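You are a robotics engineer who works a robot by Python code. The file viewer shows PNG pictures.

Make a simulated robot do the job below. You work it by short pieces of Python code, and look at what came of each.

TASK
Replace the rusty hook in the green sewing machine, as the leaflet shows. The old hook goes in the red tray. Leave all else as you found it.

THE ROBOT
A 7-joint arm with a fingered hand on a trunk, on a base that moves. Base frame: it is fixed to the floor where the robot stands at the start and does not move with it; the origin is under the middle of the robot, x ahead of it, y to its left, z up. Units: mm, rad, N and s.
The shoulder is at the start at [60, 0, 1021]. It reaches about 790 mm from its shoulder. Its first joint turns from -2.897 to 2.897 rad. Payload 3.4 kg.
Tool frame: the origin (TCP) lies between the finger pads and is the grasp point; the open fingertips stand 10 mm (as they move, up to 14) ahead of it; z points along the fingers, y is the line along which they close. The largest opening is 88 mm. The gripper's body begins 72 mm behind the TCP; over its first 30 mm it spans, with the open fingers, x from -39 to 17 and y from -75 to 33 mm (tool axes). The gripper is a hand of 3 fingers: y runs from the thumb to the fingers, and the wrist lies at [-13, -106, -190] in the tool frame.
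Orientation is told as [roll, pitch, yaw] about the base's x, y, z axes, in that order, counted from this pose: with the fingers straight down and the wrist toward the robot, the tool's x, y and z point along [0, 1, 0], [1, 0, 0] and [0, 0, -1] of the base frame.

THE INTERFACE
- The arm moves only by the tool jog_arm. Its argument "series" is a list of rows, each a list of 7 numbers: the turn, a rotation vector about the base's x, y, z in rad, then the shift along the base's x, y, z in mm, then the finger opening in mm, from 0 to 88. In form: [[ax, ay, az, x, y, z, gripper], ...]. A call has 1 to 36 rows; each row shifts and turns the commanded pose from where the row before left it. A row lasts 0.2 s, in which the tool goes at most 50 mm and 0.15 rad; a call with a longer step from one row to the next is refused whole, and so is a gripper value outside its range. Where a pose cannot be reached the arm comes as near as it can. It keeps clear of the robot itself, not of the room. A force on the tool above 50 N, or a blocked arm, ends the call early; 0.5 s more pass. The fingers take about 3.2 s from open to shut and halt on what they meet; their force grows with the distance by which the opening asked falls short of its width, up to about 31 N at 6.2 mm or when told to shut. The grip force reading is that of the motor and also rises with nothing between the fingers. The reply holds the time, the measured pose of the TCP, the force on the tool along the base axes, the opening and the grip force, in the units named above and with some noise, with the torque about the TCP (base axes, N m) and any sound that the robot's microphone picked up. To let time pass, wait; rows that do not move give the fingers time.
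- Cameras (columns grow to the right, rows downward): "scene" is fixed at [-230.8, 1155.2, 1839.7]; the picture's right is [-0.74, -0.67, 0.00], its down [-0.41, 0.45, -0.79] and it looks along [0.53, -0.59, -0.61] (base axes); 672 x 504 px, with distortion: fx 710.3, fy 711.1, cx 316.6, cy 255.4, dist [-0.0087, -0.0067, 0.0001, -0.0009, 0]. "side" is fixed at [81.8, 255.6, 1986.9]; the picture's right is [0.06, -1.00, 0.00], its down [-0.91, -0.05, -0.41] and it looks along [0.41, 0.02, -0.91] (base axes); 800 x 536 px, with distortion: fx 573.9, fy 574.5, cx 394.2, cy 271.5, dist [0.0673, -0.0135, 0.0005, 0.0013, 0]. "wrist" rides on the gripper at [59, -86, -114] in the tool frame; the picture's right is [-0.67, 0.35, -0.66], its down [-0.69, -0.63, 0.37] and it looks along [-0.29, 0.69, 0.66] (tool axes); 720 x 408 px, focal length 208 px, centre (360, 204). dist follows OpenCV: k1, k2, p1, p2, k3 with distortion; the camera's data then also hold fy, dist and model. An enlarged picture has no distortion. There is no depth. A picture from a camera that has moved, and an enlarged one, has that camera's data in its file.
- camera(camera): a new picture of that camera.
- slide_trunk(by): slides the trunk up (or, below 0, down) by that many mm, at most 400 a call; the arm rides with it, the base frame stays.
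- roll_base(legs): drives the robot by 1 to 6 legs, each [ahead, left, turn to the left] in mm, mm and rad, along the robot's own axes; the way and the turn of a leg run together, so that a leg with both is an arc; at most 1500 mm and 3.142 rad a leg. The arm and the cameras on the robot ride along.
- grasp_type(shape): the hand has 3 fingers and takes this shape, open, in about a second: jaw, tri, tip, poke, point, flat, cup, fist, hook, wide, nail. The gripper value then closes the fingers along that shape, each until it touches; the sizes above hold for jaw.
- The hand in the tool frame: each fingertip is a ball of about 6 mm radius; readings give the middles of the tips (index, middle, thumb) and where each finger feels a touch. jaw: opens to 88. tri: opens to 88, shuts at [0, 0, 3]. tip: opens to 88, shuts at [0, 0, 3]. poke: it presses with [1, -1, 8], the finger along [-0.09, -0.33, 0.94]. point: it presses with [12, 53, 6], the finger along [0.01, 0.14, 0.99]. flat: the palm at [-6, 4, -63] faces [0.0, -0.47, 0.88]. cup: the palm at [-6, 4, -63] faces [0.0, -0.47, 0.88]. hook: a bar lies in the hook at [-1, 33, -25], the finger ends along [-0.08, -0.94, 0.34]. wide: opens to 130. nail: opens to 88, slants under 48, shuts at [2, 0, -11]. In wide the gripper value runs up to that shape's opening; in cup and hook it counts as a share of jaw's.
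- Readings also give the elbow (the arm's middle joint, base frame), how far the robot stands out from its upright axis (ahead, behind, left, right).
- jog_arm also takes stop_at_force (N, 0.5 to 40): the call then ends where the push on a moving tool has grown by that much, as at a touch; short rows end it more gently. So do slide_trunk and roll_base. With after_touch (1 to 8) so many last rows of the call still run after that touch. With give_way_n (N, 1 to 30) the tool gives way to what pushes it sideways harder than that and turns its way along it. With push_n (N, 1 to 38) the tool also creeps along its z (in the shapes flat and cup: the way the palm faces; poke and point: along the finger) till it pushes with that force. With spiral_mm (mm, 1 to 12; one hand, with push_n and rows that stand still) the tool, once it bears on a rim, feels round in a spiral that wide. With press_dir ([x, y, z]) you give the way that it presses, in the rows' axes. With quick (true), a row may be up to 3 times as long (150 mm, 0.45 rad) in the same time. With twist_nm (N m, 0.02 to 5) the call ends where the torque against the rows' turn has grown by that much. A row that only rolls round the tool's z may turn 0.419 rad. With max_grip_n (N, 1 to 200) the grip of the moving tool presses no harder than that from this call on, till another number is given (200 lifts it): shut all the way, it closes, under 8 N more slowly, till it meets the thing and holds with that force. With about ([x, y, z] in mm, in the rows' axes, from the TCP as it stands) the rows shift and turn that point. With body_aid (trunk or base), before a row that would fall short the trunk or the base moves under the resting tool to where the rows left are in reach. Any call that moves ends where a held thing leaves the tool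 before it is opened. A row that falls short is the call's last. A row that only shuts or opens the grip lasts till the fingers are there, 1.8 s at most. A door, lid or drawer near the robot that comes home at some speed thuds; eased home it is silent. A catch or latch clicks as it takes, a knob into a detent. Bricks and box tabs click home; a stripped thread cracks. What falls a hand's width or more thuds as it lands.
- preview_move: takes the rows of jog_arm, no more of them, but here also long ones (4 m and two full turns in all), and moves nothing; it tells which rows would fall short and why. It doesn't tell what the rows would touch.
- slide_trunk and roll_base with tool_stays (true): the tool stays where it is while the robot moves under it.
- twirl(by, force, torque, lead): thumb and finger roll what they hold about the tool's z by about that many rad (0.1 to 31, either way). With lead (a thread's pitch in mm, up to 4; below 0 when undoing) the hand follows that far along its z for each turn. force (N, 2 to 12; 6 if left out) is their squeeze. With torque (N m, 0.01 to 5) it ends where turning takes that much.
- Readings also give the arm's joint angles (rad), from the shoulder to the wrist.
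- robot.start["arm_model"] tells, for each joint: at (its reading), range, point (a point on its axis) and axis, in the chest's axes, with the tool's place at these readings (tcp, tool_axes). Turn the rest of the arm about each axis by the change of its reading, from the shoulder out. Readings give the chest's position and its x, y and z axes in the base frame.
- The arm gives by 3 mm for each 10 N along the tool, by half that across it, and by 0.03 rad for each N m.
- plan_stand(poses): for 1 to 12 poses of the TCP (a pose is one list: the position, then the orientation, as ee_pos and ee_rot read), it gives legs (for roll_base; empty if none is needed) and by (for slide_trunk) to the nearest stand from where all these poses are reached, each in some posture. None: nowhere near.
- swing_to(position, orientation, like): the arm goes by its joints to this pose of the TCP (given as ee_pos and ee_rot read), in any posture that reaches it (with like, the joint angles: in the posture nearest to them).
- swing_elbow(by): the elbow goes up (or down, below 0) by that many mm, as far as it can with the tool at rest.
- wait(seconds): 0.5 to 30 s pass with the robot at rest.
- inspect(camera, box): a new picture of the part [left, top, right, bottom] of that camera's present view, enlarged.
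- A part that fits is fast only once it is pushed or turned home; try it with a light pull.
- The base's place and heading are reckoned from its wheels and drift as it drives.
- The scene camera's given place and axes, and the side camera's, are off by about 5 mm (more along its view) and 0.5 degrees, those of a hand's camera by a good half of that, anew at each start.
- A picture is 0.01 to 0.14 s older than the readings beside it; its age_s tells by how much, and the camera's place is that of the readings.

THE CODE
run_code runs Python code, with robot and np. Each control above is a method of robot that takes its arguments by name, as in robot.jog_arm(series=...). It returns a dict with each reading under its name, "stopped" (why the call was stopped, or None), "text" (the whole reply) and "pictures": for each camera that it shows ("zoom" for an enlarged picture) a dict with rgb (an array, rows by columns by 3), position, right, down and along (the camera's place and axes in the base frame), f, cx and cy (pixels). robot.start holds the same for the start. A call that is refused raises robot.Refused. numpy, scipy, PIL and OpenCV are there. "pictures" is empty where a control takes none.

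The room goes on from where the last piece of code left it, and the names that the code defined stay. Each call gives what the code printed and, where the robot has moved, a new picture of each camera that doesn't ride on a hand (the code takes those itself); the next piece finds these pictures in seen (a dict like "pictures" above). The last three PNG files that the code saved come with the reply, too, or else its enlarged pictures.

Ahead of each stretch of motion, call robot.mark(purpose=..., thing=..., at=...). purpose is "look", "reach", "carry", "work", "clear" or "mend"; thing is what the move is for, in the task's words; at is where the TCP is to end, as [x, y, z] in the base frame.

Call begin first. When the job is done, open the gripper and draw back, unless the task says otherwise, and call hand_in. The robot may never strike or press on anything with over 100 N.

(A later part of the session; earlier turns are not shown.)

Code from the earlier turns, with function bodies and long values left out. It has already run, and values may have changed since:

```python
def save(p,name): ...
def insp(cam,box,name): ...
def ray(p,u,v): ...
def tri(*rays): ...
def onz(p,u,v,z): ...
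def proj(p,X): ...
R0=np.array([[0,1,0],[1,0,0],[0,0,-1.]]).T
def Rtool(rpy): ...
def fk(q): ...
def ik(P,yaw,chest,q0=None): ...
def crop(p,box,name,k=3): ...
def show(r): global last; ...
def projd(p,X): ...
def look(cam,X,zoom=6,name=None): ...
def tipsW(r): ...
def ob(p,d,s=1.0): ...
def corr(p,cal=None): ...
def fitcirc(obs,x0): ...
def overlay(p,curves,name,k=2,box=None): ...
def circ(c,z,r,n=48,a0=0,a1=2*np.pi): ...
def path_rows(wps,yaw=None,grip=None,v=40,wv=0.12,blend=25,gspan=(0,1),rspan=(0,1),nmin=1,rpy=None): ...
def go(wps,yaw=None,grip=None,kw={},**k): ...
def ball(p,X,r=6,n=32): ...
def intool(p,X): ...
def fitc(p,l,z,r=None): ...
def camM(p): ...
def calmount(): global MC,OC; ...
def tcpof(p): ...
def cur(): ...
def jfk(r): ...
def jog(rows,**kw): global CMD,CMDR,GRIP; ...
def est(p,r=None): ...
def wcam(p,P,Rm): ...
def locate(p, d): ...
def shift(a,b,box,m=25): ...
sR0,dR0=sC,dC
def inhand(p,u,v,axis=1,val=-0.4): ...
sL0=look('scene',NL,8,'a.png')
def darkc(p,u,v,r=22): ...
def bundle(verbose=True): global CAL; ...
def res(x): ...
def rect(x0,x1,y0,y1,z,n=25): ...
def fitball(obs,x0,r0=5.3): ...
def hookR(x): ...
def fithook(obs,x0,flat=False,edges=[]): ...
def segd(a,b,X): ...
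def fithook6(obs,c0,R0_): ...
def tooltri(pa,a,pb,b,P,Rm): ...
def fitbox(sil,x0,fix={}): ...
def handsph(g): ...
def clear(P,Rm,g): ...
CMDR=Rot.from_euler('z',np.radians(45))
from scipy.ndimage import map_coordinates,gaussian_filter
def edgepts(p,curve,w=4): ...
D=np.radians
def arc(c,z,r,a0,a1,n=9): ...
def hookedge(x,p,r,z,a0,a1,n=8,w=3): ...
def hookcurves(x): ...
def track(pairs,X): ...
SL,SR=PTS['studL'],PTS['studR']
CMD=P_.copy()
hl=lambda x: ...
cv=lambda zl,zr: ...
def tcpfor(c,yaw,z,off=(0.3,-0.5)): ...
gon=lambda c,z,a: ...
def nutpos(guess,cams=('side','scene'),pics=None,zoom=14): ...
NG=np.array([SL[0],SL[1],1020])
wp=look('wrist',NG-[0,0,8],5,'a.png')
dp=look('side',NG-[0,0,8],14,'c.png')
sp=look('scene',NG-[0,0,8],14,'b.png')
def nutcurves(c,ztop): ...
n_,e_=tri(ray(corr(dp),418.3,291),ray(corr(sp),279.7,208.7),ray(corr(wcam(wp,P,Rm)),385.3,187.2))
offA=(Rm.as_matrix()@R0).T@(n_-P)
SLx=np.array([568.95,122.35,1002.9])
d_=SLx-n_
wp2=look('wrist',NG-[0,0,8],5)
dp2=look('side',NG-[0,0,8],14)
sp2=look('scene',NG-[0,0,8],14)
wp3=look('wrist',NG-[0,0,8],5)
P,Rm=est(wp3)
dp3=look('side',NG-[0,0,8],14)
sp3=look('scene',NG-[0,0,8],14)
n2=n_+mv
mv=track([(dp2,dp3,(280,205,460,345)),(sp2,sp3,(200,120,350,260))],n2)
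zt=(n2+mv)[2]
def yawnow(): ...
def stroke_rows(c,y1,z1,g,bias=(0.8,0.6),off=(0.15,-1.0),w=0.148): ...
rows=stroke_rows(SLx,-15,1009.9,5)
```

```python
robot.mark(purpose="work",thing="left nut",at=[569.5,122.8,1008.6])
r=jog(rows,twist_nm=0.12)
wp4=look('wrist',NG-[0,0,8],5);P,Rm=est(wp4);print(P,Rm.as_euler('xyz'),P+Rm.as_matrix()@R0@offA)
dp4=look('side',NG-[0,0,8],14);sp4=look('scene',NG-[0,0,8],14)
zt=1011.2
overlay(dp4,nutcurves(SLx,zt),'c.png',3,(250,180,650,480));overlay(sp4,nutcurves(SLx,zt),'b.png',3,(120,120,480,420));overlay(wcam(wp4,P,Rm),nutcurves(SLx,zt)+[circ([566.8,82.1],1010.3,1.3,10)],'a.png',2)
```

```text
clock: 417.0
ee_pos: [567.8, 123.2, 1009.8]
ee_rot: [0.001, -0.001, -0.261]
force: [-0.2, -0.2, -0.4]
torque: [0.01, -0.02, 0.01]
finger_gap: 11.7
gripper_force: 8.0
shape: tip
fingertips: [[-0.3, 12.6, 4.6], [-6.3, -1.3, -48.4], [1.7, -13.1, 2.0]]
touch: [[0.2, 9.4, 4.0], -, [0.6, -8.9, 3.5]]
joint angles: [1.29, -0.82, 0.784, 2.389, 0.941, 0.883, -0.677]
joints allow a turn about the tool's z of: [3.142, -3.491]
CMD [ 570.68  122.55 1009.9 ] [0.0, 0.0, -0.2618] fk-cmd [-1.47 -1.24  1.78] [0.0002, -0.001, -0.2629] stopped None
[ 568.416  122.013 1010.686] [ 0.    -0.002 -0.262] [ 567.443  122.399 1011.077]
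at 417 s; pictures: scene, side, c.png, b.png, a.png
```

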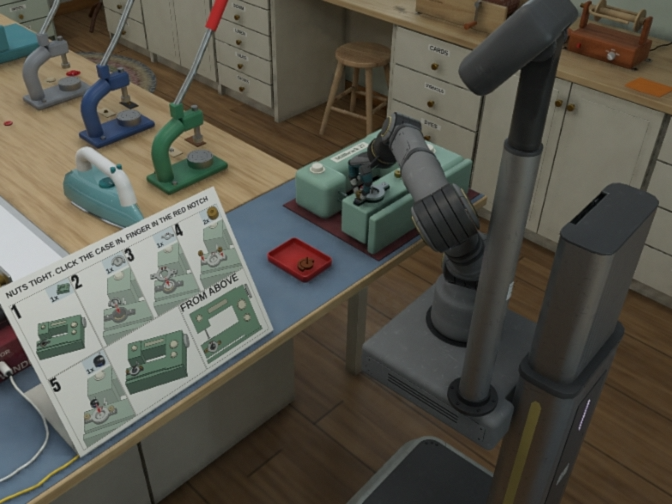

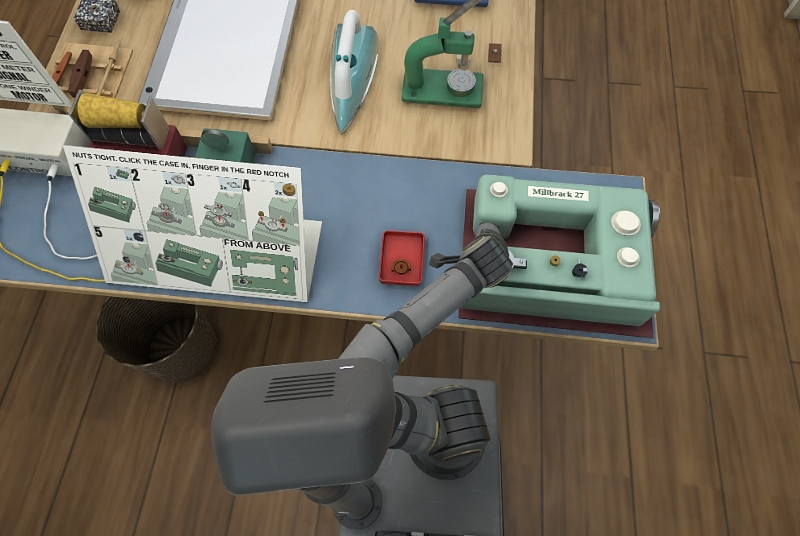

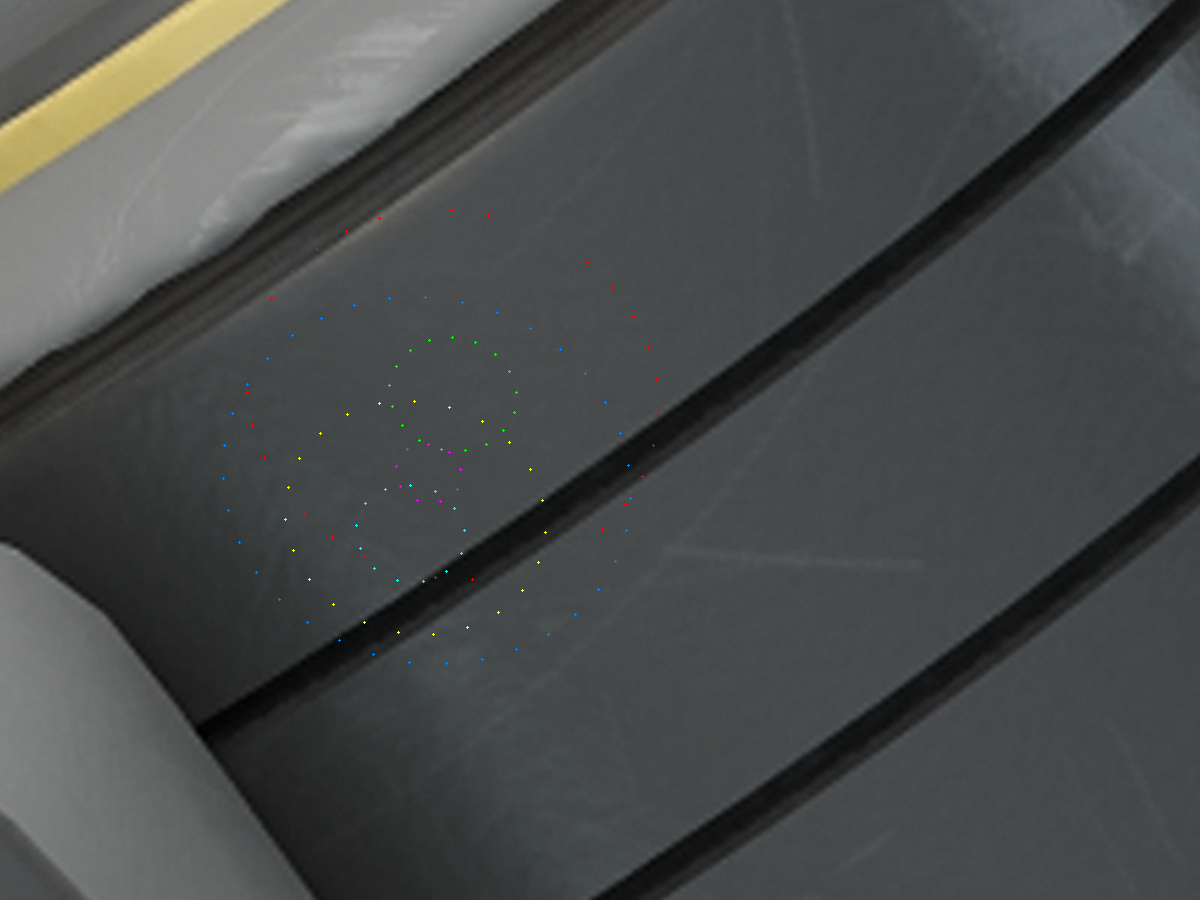

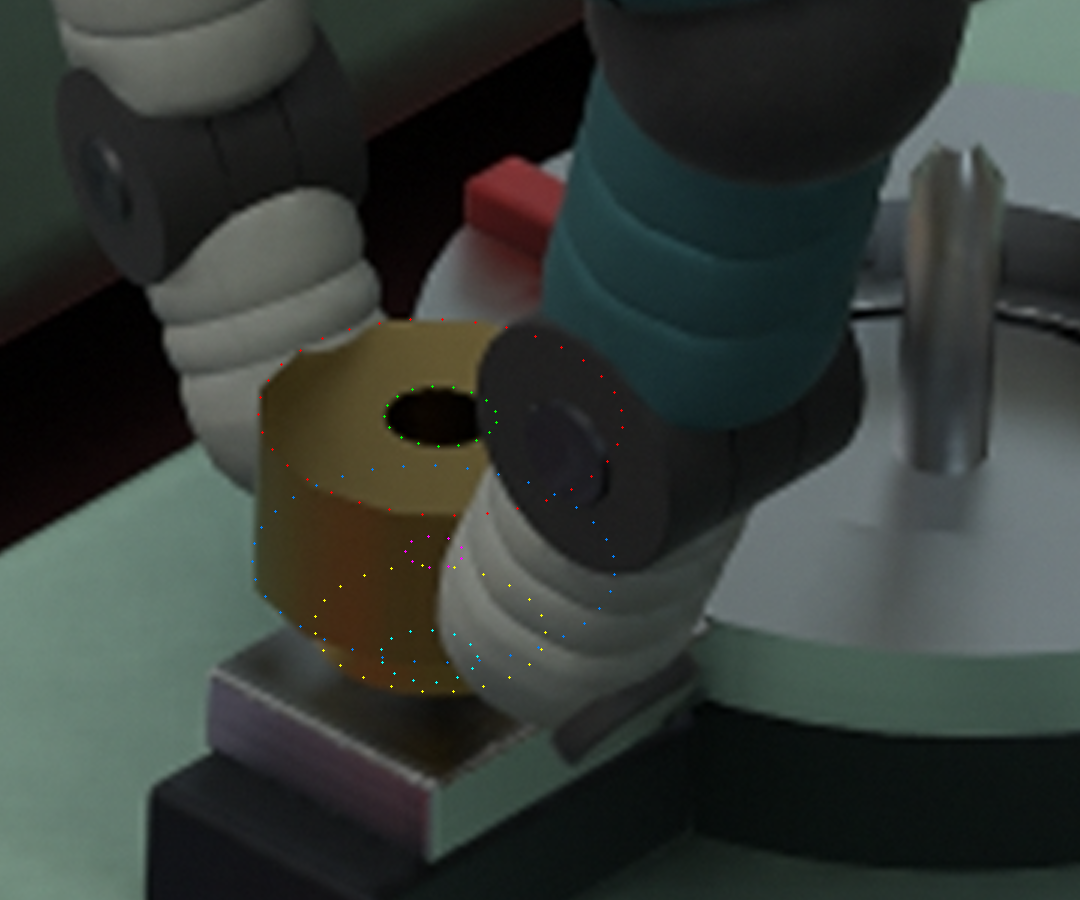

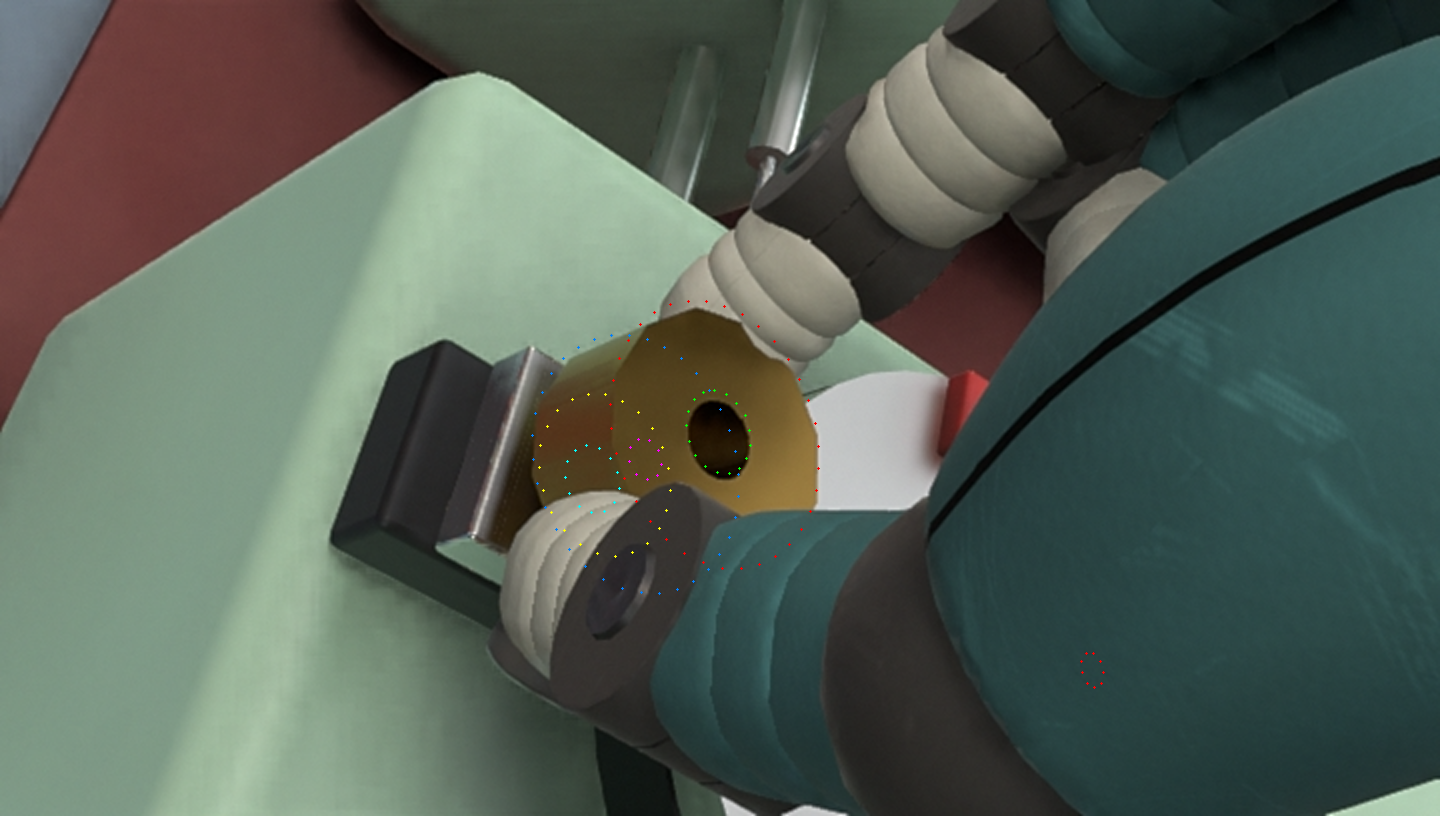

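```python
def holez(c,zg,p=None,half=True):
    p=look('scene',[c[0],c[1],1012],14) if p is None else p
    q=corr(p);u,v=proj(q,[c[0],c[1],zg]);g=p['rgb'].astype(float).sum(2)
    zs=[]
    for du in (-8,-6,-4,-2,0,2,4):
        vs=np.arange(v-18,v+18,0.1);pr=map_coordinates(g,[vs,np.full_like(vs,u+du)],order=1)
        th=(pr.min()+np.median(np.r_[pr[:40],pr[-40:]]))/2;m=vs[pr<th];zs.append((m[0]+m[-1])/2)
    k=proj(q,[c[0],c[1],zg+1])[1]-v
    return zg+(np.median(zs)-v)/k,p
print('z after stroke 1',holez(SLx,1011.2,sp4)[0])
def quiet(f,*a,**k):
    import io,contextlib
    with contextlib.redirect_stdout(io.StringIO()): r=f(*a,**k)
    print(r['clock'],r['ee_pos'],round(np.degrees(r['ee_rot'][2]),1),'F',r['force'],'T',r['torque'],'gap',r['finger_gap'],r['gripper_force'],r.get('touch'),r.get('sound',''),r['stopped'] or '')
    extra=[l for l in r['text'].split('\n') if any(w in l for w in ('sound','heard','click','crack','thud'))]
    if extra: print(extra)
    return r
def cycle(c,ya,yb,zmin=1008.2,tw=0.06,bias=(0.8,0.6),gn=8):
    r=quiet(jog,[[0,0,0,0,0,0,27]]+stroke_rows(c,ya,CMD[2],27,bias))
    if r['stopped']: return r
    return quiet(jog,[[0,0,0,0,0,0,5]]+stroke_rows(c,yb,max(zmin,CMD[2]-0.8*(ya-yb)/360),5,bias),twist_nm=tw,max_grip_n=gn)
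zL=1011.2
for k in range(2):
    r=cycle(SLx,135,-15)
    zL,sp5=holez(SLx,zL-0.3);print('nut top',zL)
    if r['stopped']: break
wp5=look('wrist',NG-[0,0,8],5,'a.png');overlay(sp5,nutcurves(SLx,zL),'b.png',3,(120,120,480,420))
```

```text
z after stroke 1 1011.1633812365387
422.5 [566.8, 123.8, 1010.4] 135.2 F [0.5, 0.3, -0.2] T [-0.02, -0.02, 0.0] gap 25.5 0.0 None  
427.7 [569.8, 122.0, 1010.6] -15.0 F [0.3, -0.9, 0.8] T [0.02, 0.0, 0.02] gap 12.3 3.7 [[0.0, 8.1, 3.6], None, [-0.9, -8.8, 2.0]]  
nut top 1010.826745081925
433.2 [569.9, 124.5, 1009.9] 134.9 F [-0.6, 0.2, 0.3] T [-0.02, 0.02, 0.01] gap 25.6 0.0 None  
438.3 [568.6, 121.1, 1010.9] -15.3 F [-0.8, -3.4, 0.4] T [-0.01, 0.01, 0.0] gap 11.7 8.4 [[1.8, 8.4, 4.0], None, [0.7, -9.7, 2.5]]  
nut top 1010.4992663723996
at 438 s; pictures: scene, side, a.png, b.png
```

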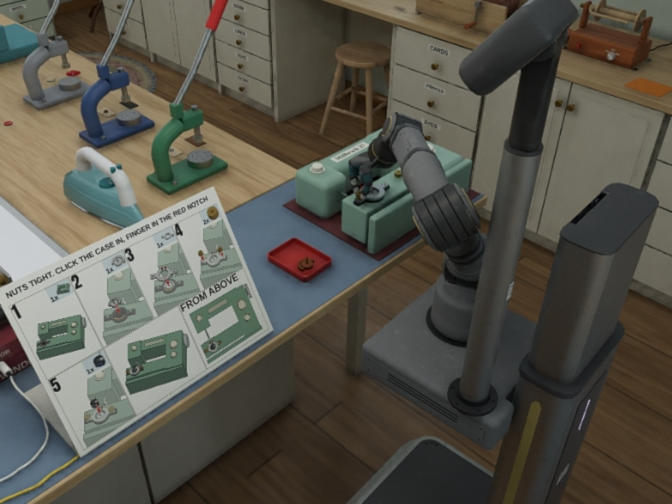

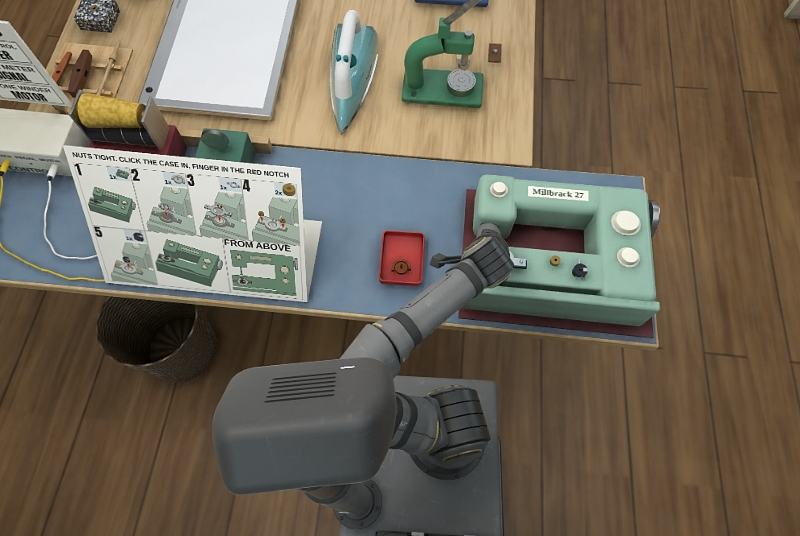

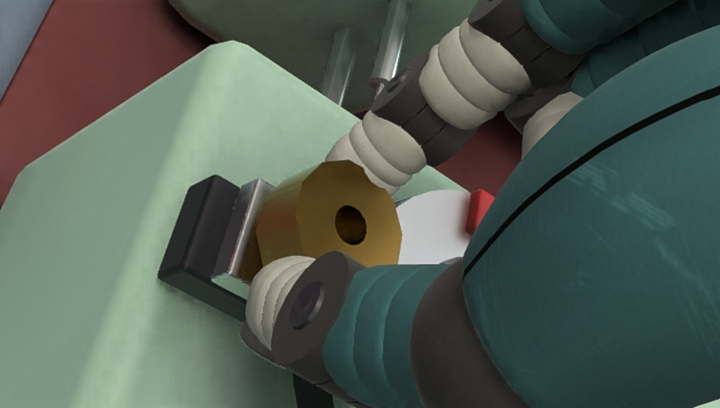

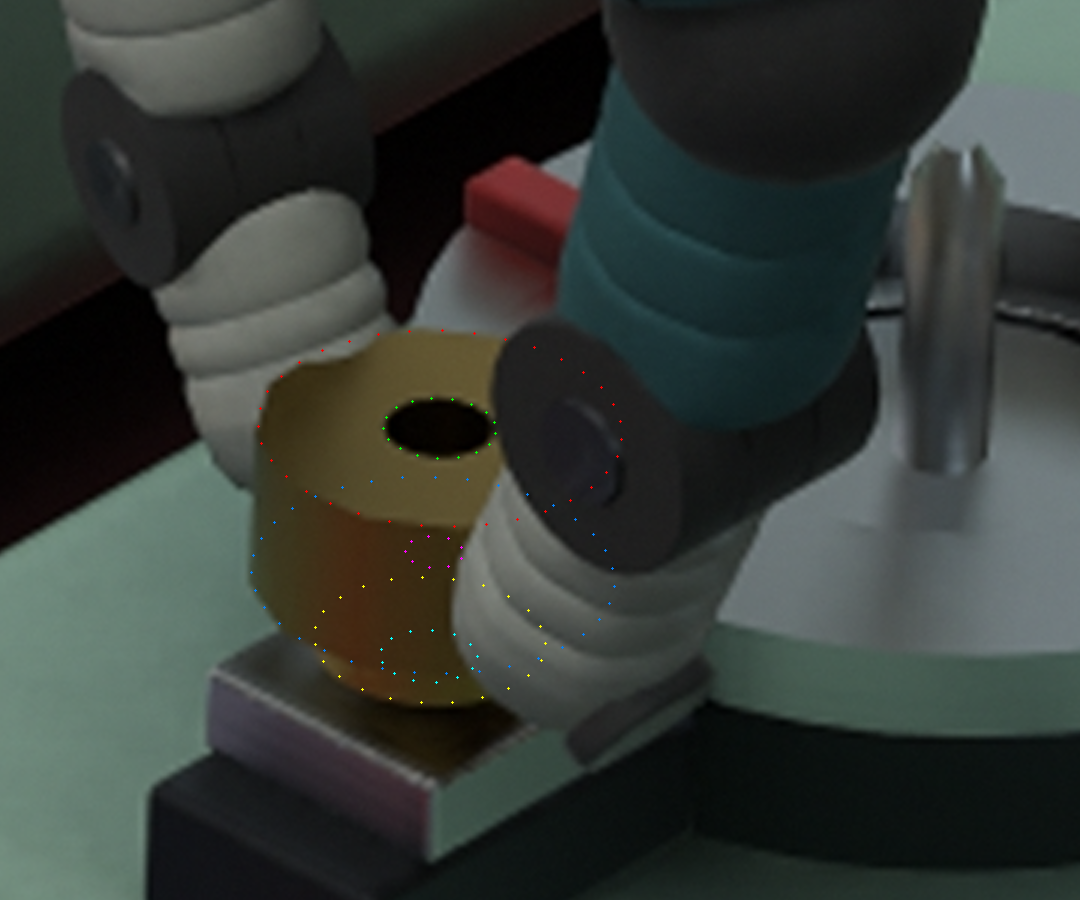

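```python
for nm,p,c in (('L',sL0,SLx),('R',sR0,SR)):
    try: print('original',nm,p['f'],holez(c,1009.4,p)[0])
    except Exception as e: print(nm,e)
def cycle(c,ya,yb,z0,tw=0.06,bias=(0.9,0.4),gn=8,w=0.148):
    r=quiet(jog,[[0,0,0,0,0,0,27]]+stroke_rows(c,ya,z0,27,bias))
    if r['stopped']: return r
    r=quiet(jog,[[0,0,0,0,0,0,5]]+stroke_rows(c,yb,z0-0.8*(ya-yb)/360,5,bias,w=w),twist_nm=tw,max_grip_n=gn)
    return r
for k in range(3):
    r=cycle(SLx,135,-15,max(zL-1.8,1008.3))
    zL,sp5=holez(SLx,zL-0.3);print('nut top',zL)
    if r['stopped']: break
wp5=look('wrist',NG-[0,0,8],5,'a.png');overlay(sp5,nutcurves(SLx,zL),'b.png',3,(120,120,480,420))
```

```text
original L 5681.5 1009.0471317192802
original R 5675.7 1009.4000000000003
443.5 [567.9, 122.6, 1011.5] 135.0 F [-1.1, -0.2, -0.5] T [-0.01, 0.01, 0.01] gap 25.3 0.1 None  
448.6 [568.4, 121.7, 1013.1] -15.0 F [-1.1, -1.1, 0.9] T [0.01, 0.02, -0.04] gap 10.1 7.8 [[0.6, 7.1, 3.1], None, [-1.2, -10.8, 2.8]]  
nut top 1010.2267522029009
454.1 [568.1, 124.2, 1012.9] 134.8 F [-0.5, -0.1, 1.2] T [0.03, 0.0, -0.01] gap 24.3 0.1 None  
459.3 [570.0, 123.3, 1011.8] -15.1 F [-0.8, -1.6, 1.0] T [-0.02, -0.01, -0.01] gap 11.1 6.1 [[1.2, 7.5, 3.8], None, [0.2, -9.2, 3.0]]  
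nut top 1009.9175882839064
464.9 [566.7, 125.1, 1010.8] 134.9 F [-0.3, 0.0, 0.1] T [0.01, 0.01, 0.0] gap 27.5 0.1 None  
470.0 [568.7, 121.2, 1009.8] -15.0 F [-0.2, -0.5, -0.1] T [0.02, 0.03, 0.01] gap 13.2 8.1 [[1.4, 7.5, 3.2], None, [-0.9, -9.9, 1.3]]  
nut top 1009.5900898026279
at 470 s; pictures: scene, side, a.png, b.png
```

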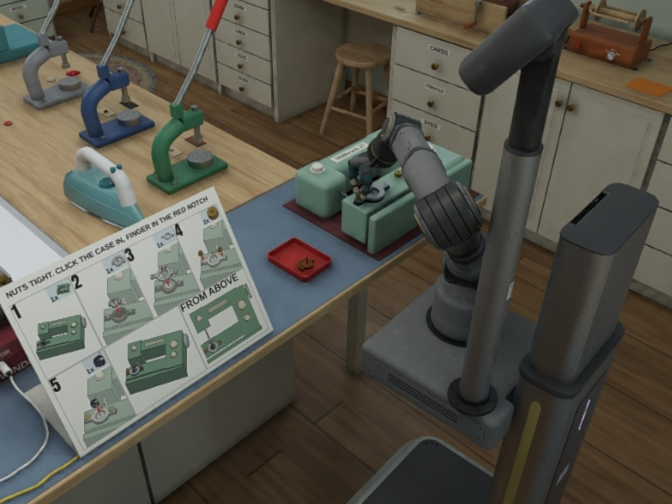

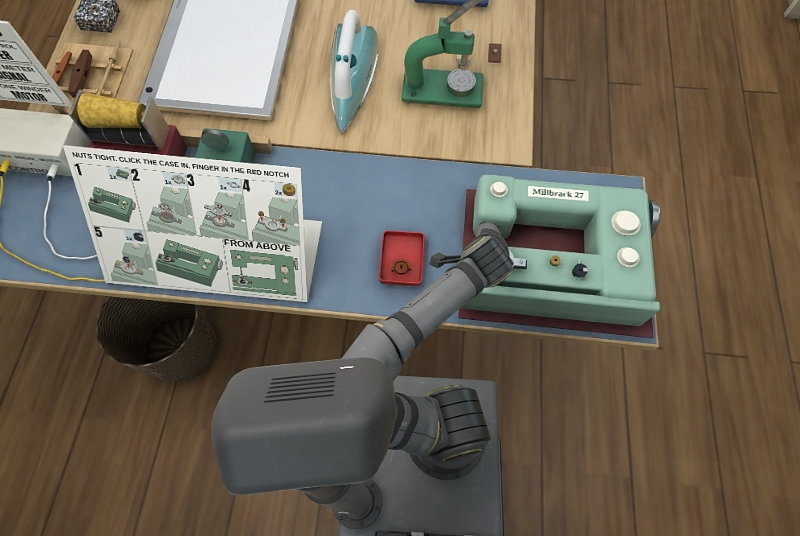

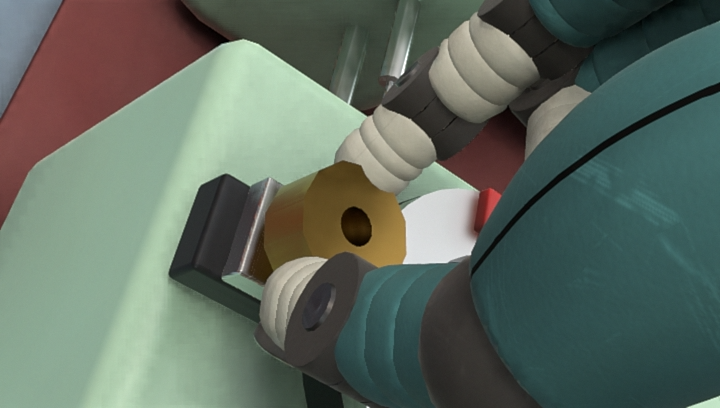

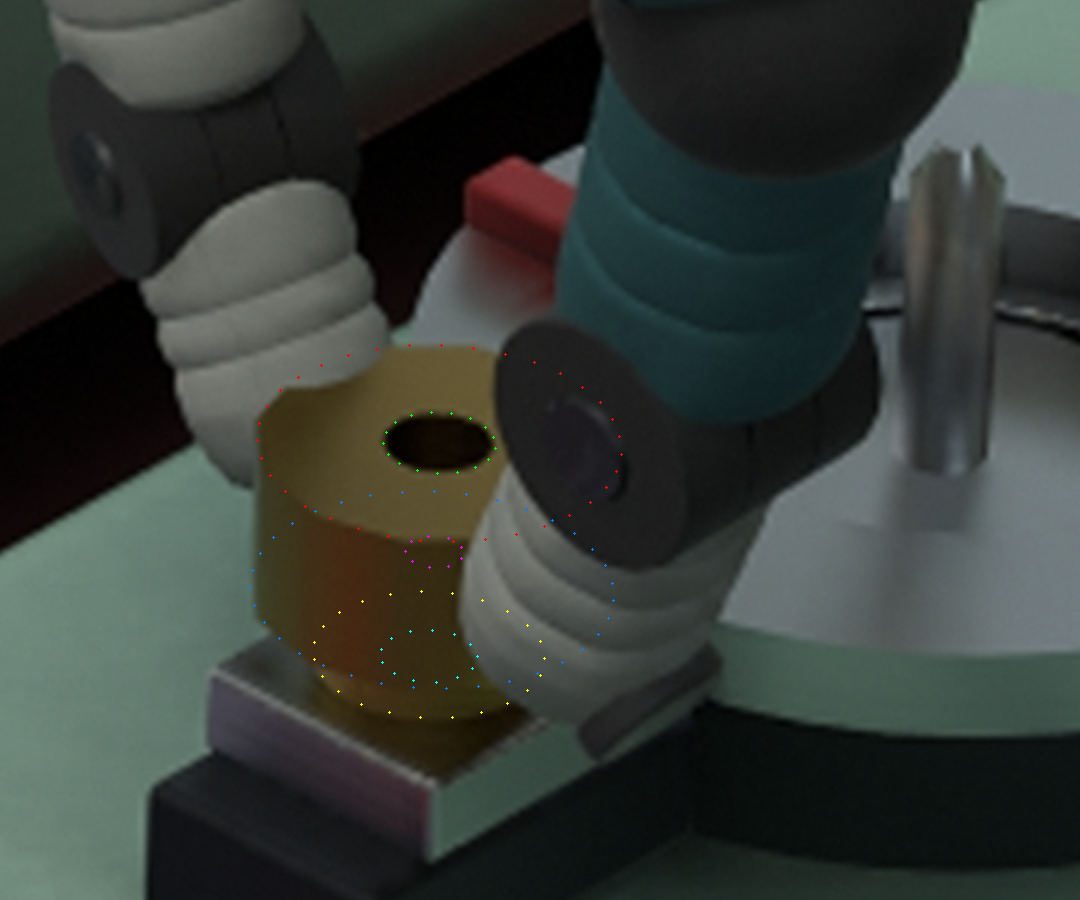

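```python
def resync(bias=(0.8,0.5,-0.4),gain=(0.5,0.5,0.9)):
    global CMD
    w_=robot.camera(camera='wrist')['pictures']['wrist'];w_['cam']='wrist'
    for k in ('position','right','down','along'): w_[k]=np.array(w_[k],float)
    P,Rm=est(w_);e=P+bias-CMD;CMD=CMD+e*np.array(gain);print('  est',P.round(2),'drift',e.round(2))
    return P
resync()
r=cycle(SLx,135,-15,1008.6,gn=10)
zL,sp5=holez(SLx,zL-0.3);print('nut top',zL);resync()
wp5=look('wrist',NG-[0,0,8],5,'a.png');overlay(sp5,nutcurves(SLx,zL),'b.png',3,(120,120,480,420))
```

```text
est [ 569.23  121.71 1010.38] drift [-0.75 -0.13  2.01]
475.3 [568.8, 124.0, 1009.1] 135.2 F [-0.4, 1.2, 0.3] T [0.03, 0.01, 0.02] gap 26.5 0.1 None  
480.2 [569.8, 123.3, 1009.2] -14.8 F [-3.3, -1.7, -0.1] T [-0.02, 0.02, 0.0] gap 16.5 9.8 [[1.3, 9.2, 2.0], None, [-0.7, -9.4, 1.9]]  
nut top 1009.308426872792
  est [ 569.65  122.25 1009.18] drift [-0.32  0.4   0.51]
at 480 s; pictures: scene, side, a.png, b.png
```

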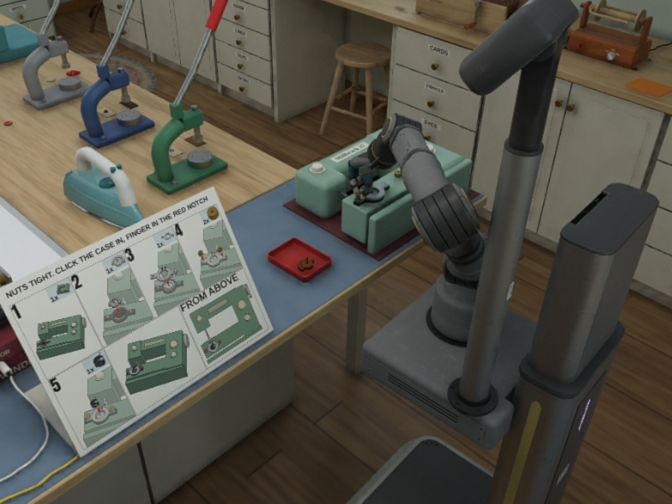

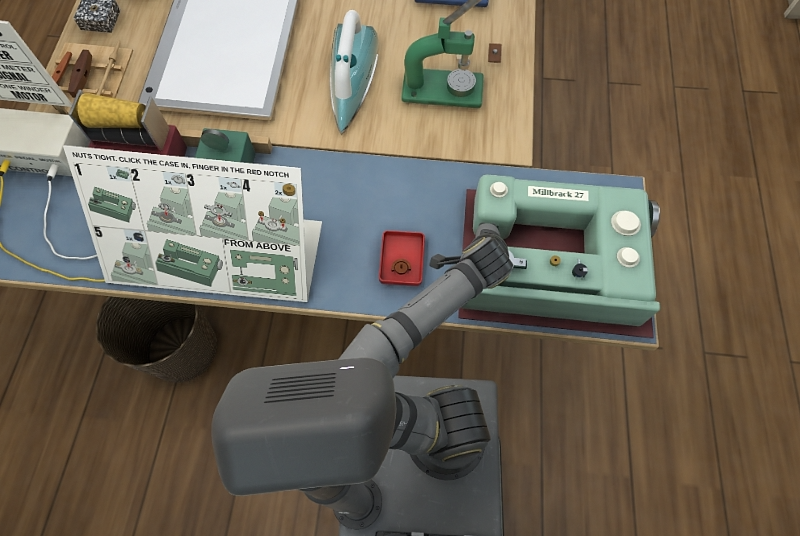

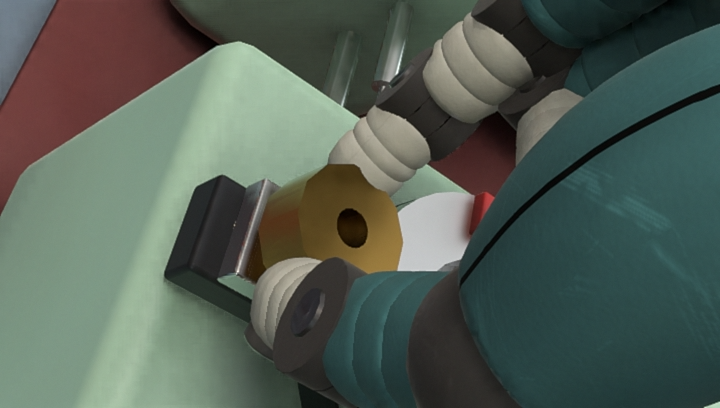

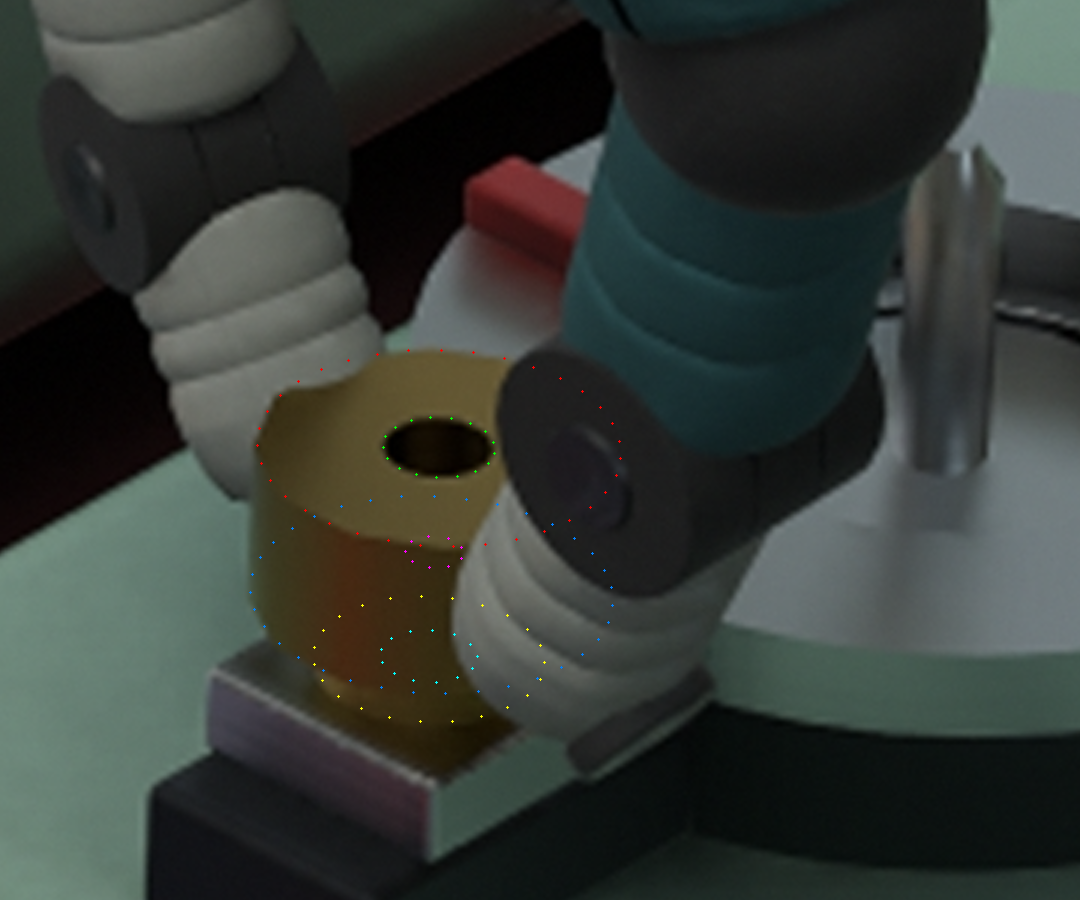

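```python
r=cycle(SLx,135,-15,1008.5,gn=16,tw=0.08,w=0.085,bias=(0.7,0.2))
print(r['text'])
wp5=look('wrist',NG-[0,0,8],5,'a.png');dp5=look('side',NG-[0,0,8],14,'c.png')
zL,sp5=holez(SLx,zL-0.2);print('nut top',zL)
overlay(sp5,nutcurves(SLx,zL),'b.png',3,(120,120,480,420))
```

```text
485.4 [567.9, 123.9, 1009.4] 134.8 F [0.7, 0.7, 0.2] T [0.01, 0.02, 0.0] gap 29.5 0.0 None  
493.6 [569.7, 119.4, 1008.0] -15.1 F [-4.6, -6.1, -0.2] T [0.02, 0.03, 0.02] gap 15.1 15.6 [[3.0, 8.1, 3.6], None, [3.3, -9.8, 1.7]]  
clock: 493.6
ee_pos: [569.7, 119.4, 1008.0]
ee_rot: [-0.006, -0.003, -0.263]
force: [-4.6, -6.1, -0.2]
torque: [0.02, 0.03, 0.02]
finger_gap: 15.1
gripper_force: 15.6
shape: tip
fingertips: [[3.9, 11.2, 2.7], [-8.0, -2.0, -49.6], [5.0, -13.4, 1.6]]
touch: [[3.0, 8.1, 3.6], -, [3.3, -9.8, 1.7]]
joint angles: [1.292, -0.813, 0.789, 2.391, 0.939, 0.871, -0.682]
elbow: [229.4, 341.4, 1217.8]
joints allow a turn about the tool's z of: [3.142, -3.491]
trunk travel left (down, up): [-494.0, 96.0]
robot x, y, heading: [193.5, 172.9, 0.006]
stands out: [411.0, 273.0, 264.0, 280.0]
chest position: [193.5, 166.8, 1019.7]
chest axes: [[1.0, 0.0066, 0.0012], [-0.0066, 1.0, 0.0001], [-0.0012, -0.0001, 1.0]]
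nut top 1008.9708790863037
at 494 s; pictures: scene, side, a.png, c.png, b.png
```

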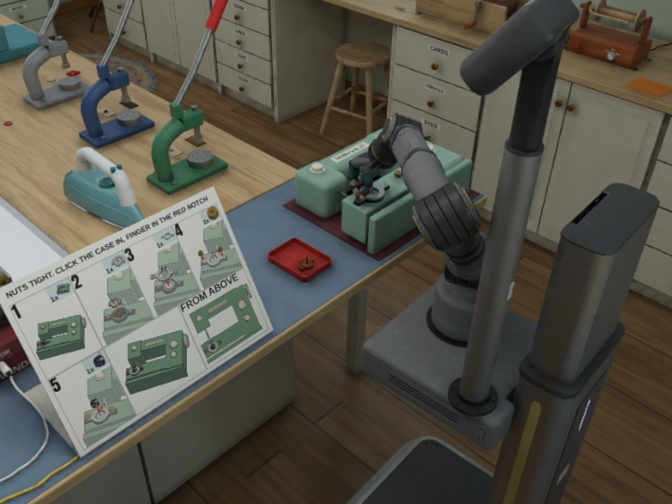

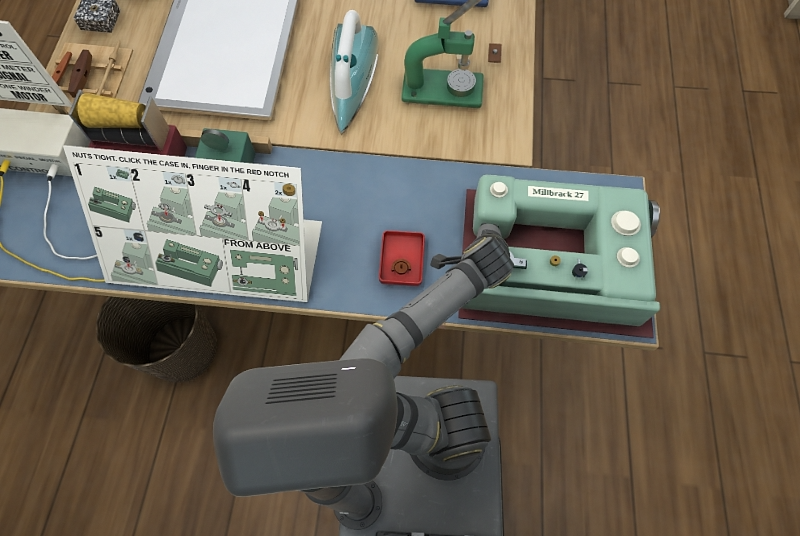

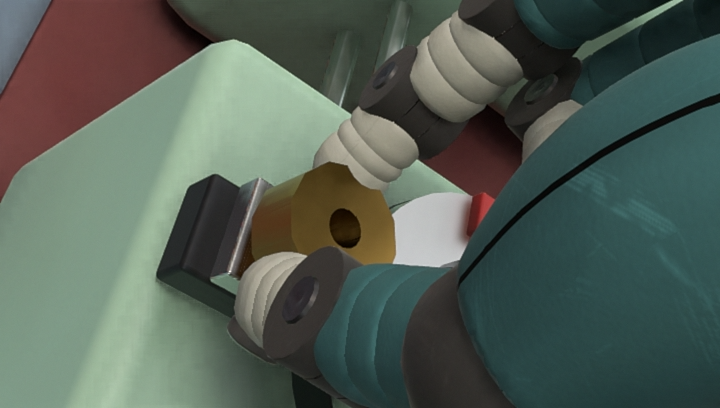

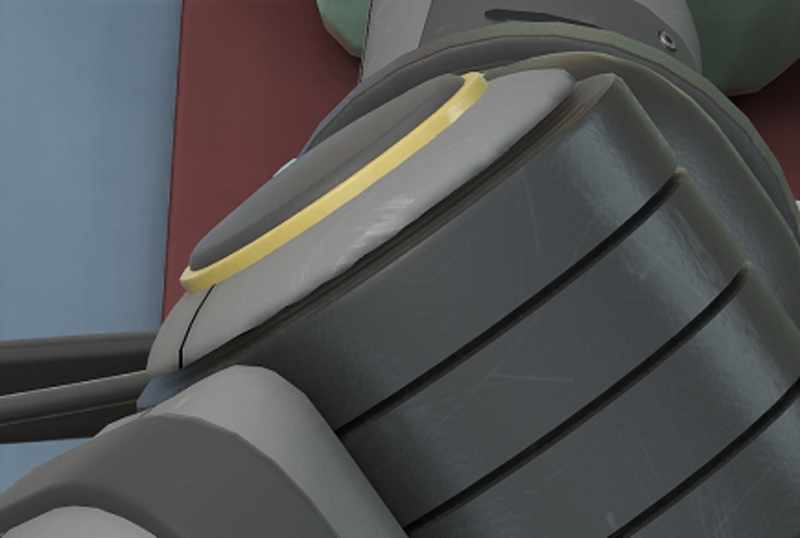

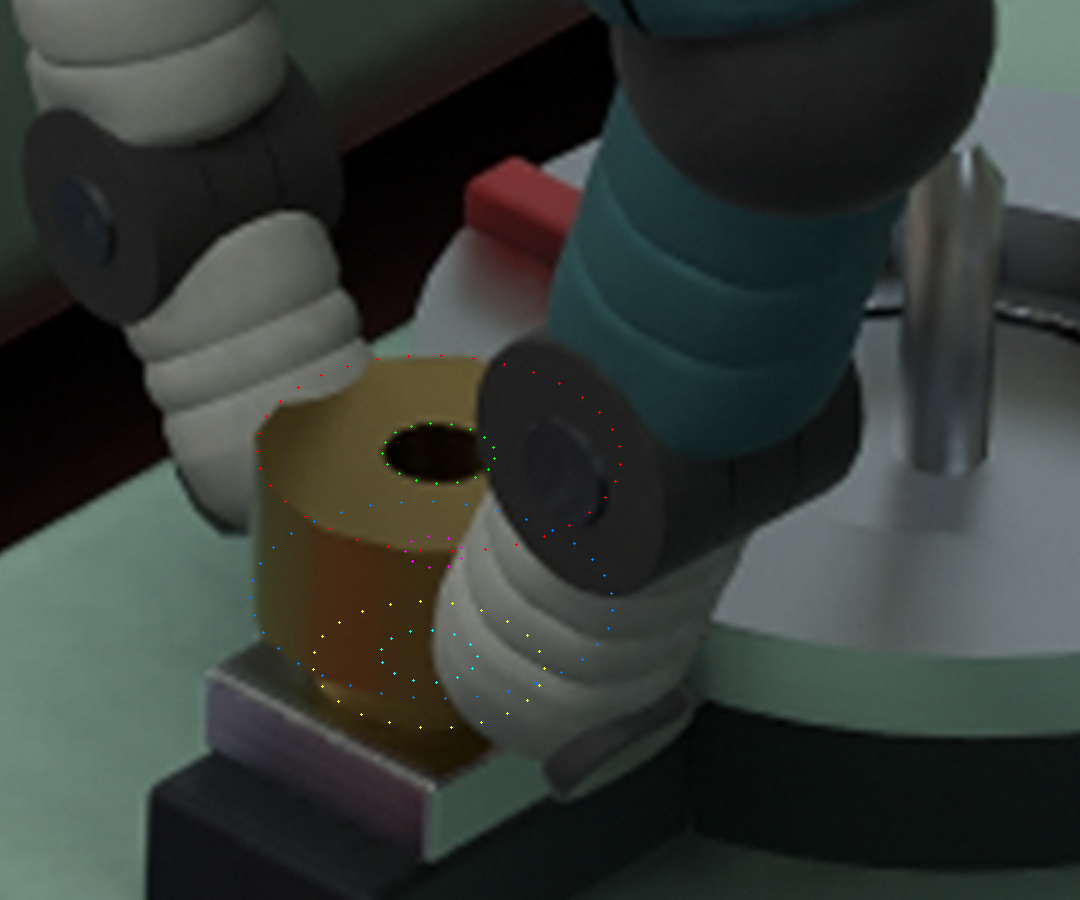

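```python
r=quiet(jog,[[0,0,0,0,0,0,27]]);print(r['chest position'])
resync(gain=(0.7,0.7,0.9))
r=quiet(jog,stroke_rows(SLx,105,1008.6,27,(0.7,0.2)));print(r['chest position'])
dq=look('side',NG-[0,0,8],14,'a.png')
r=quiet(jog,[[0,0,0,0,0,0,5]]+stroke_rows(SLx,15,1008.5,5,(0.7,0.2),w=0.085),twist_nm=0.08,max_grip_n=14)
print(r['text'])
dp5=look('side',NG-[0,0,8],14,'c.png')
sp5=look('scene',NG-[0,0,8],14)
overlay(sp5,nutcurves(SLx,zL),'b.png',3,(120,120,480,420))
```

```text
496.0 [570.2, 119.4, 1007.9] -15.1 F [0.5, 0.0, -0.1] T [0.06, -0.03, 0.01] gap 29.0 0.0 None  
[193.0, 168.4, 1020.3]
  est [ 569.19  119.25 1008.08] drift [-0.59 -2.4  -0.49]
499.9 [570.0, 125.1, 1011.6] 105.1 F [0.5, 0.2, 0.2] T [0.02, 0.03, -0.01] gap 29.0 0.0 None  
[193.2, 168.0, 1020.6]
502.9 [571.8, 123.5, 1010.4] 76.4 F [4.6, -2.5, 0.7] T [0.01, 0.0, 0.06] gap 16.1 14.6 [[1.6, 7.7, 2.4], None, [-0.4, -10.4, 2.5]]  stopped in row 9: the torque grew by the amount asked; the commanded pose is now the measured one
clock: 502.9
ee_pos: [571.8, 123.5, 1010.4]
ee_rot: [-0.004, 0.0, 1.334]
force: [4.6, -2.5, 0.7]
torque: [0.01, 0.0, 0.06]
finger_gap: 16.1
gripper_force: 14.6
shape: tip
fingertips: [[1.7, 10.4, 1.8], [-6.2, -1.8, -50.2], [-2.3, -13.3, 1.6]]
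touch: [[1.6, 7.7, 2.4], -, [-0.4, -10.4, 2.5]]
joint angles: [1.063, 0.014, 0.6, 1.929, 0.632, 1.396, -1.965]
elbow: [288.6, 152.5, 1281.5]
joints allow a turn about the tool's z of: [1.396, -1.92]
trunk travel left (down, up): [-494.0, 96.0]
robot x, y, heading: [193.5, 172.9, 0.006]
stands out: [423.0, 273.0, 264.0, 280.0]
chest position: [195.2, 167.6, 1019.1]
chest axes: [[1.0, 0.0066, -0.0001], [-0.0066, 1.0, 0.0], [0.0001, 0.0, 1.0]]
stopped in row 9: the torque grew by the amount asked; the commanded pose is now the measured one
at 503 s; pictures: scene, side, a.png, c.png, b.png
```

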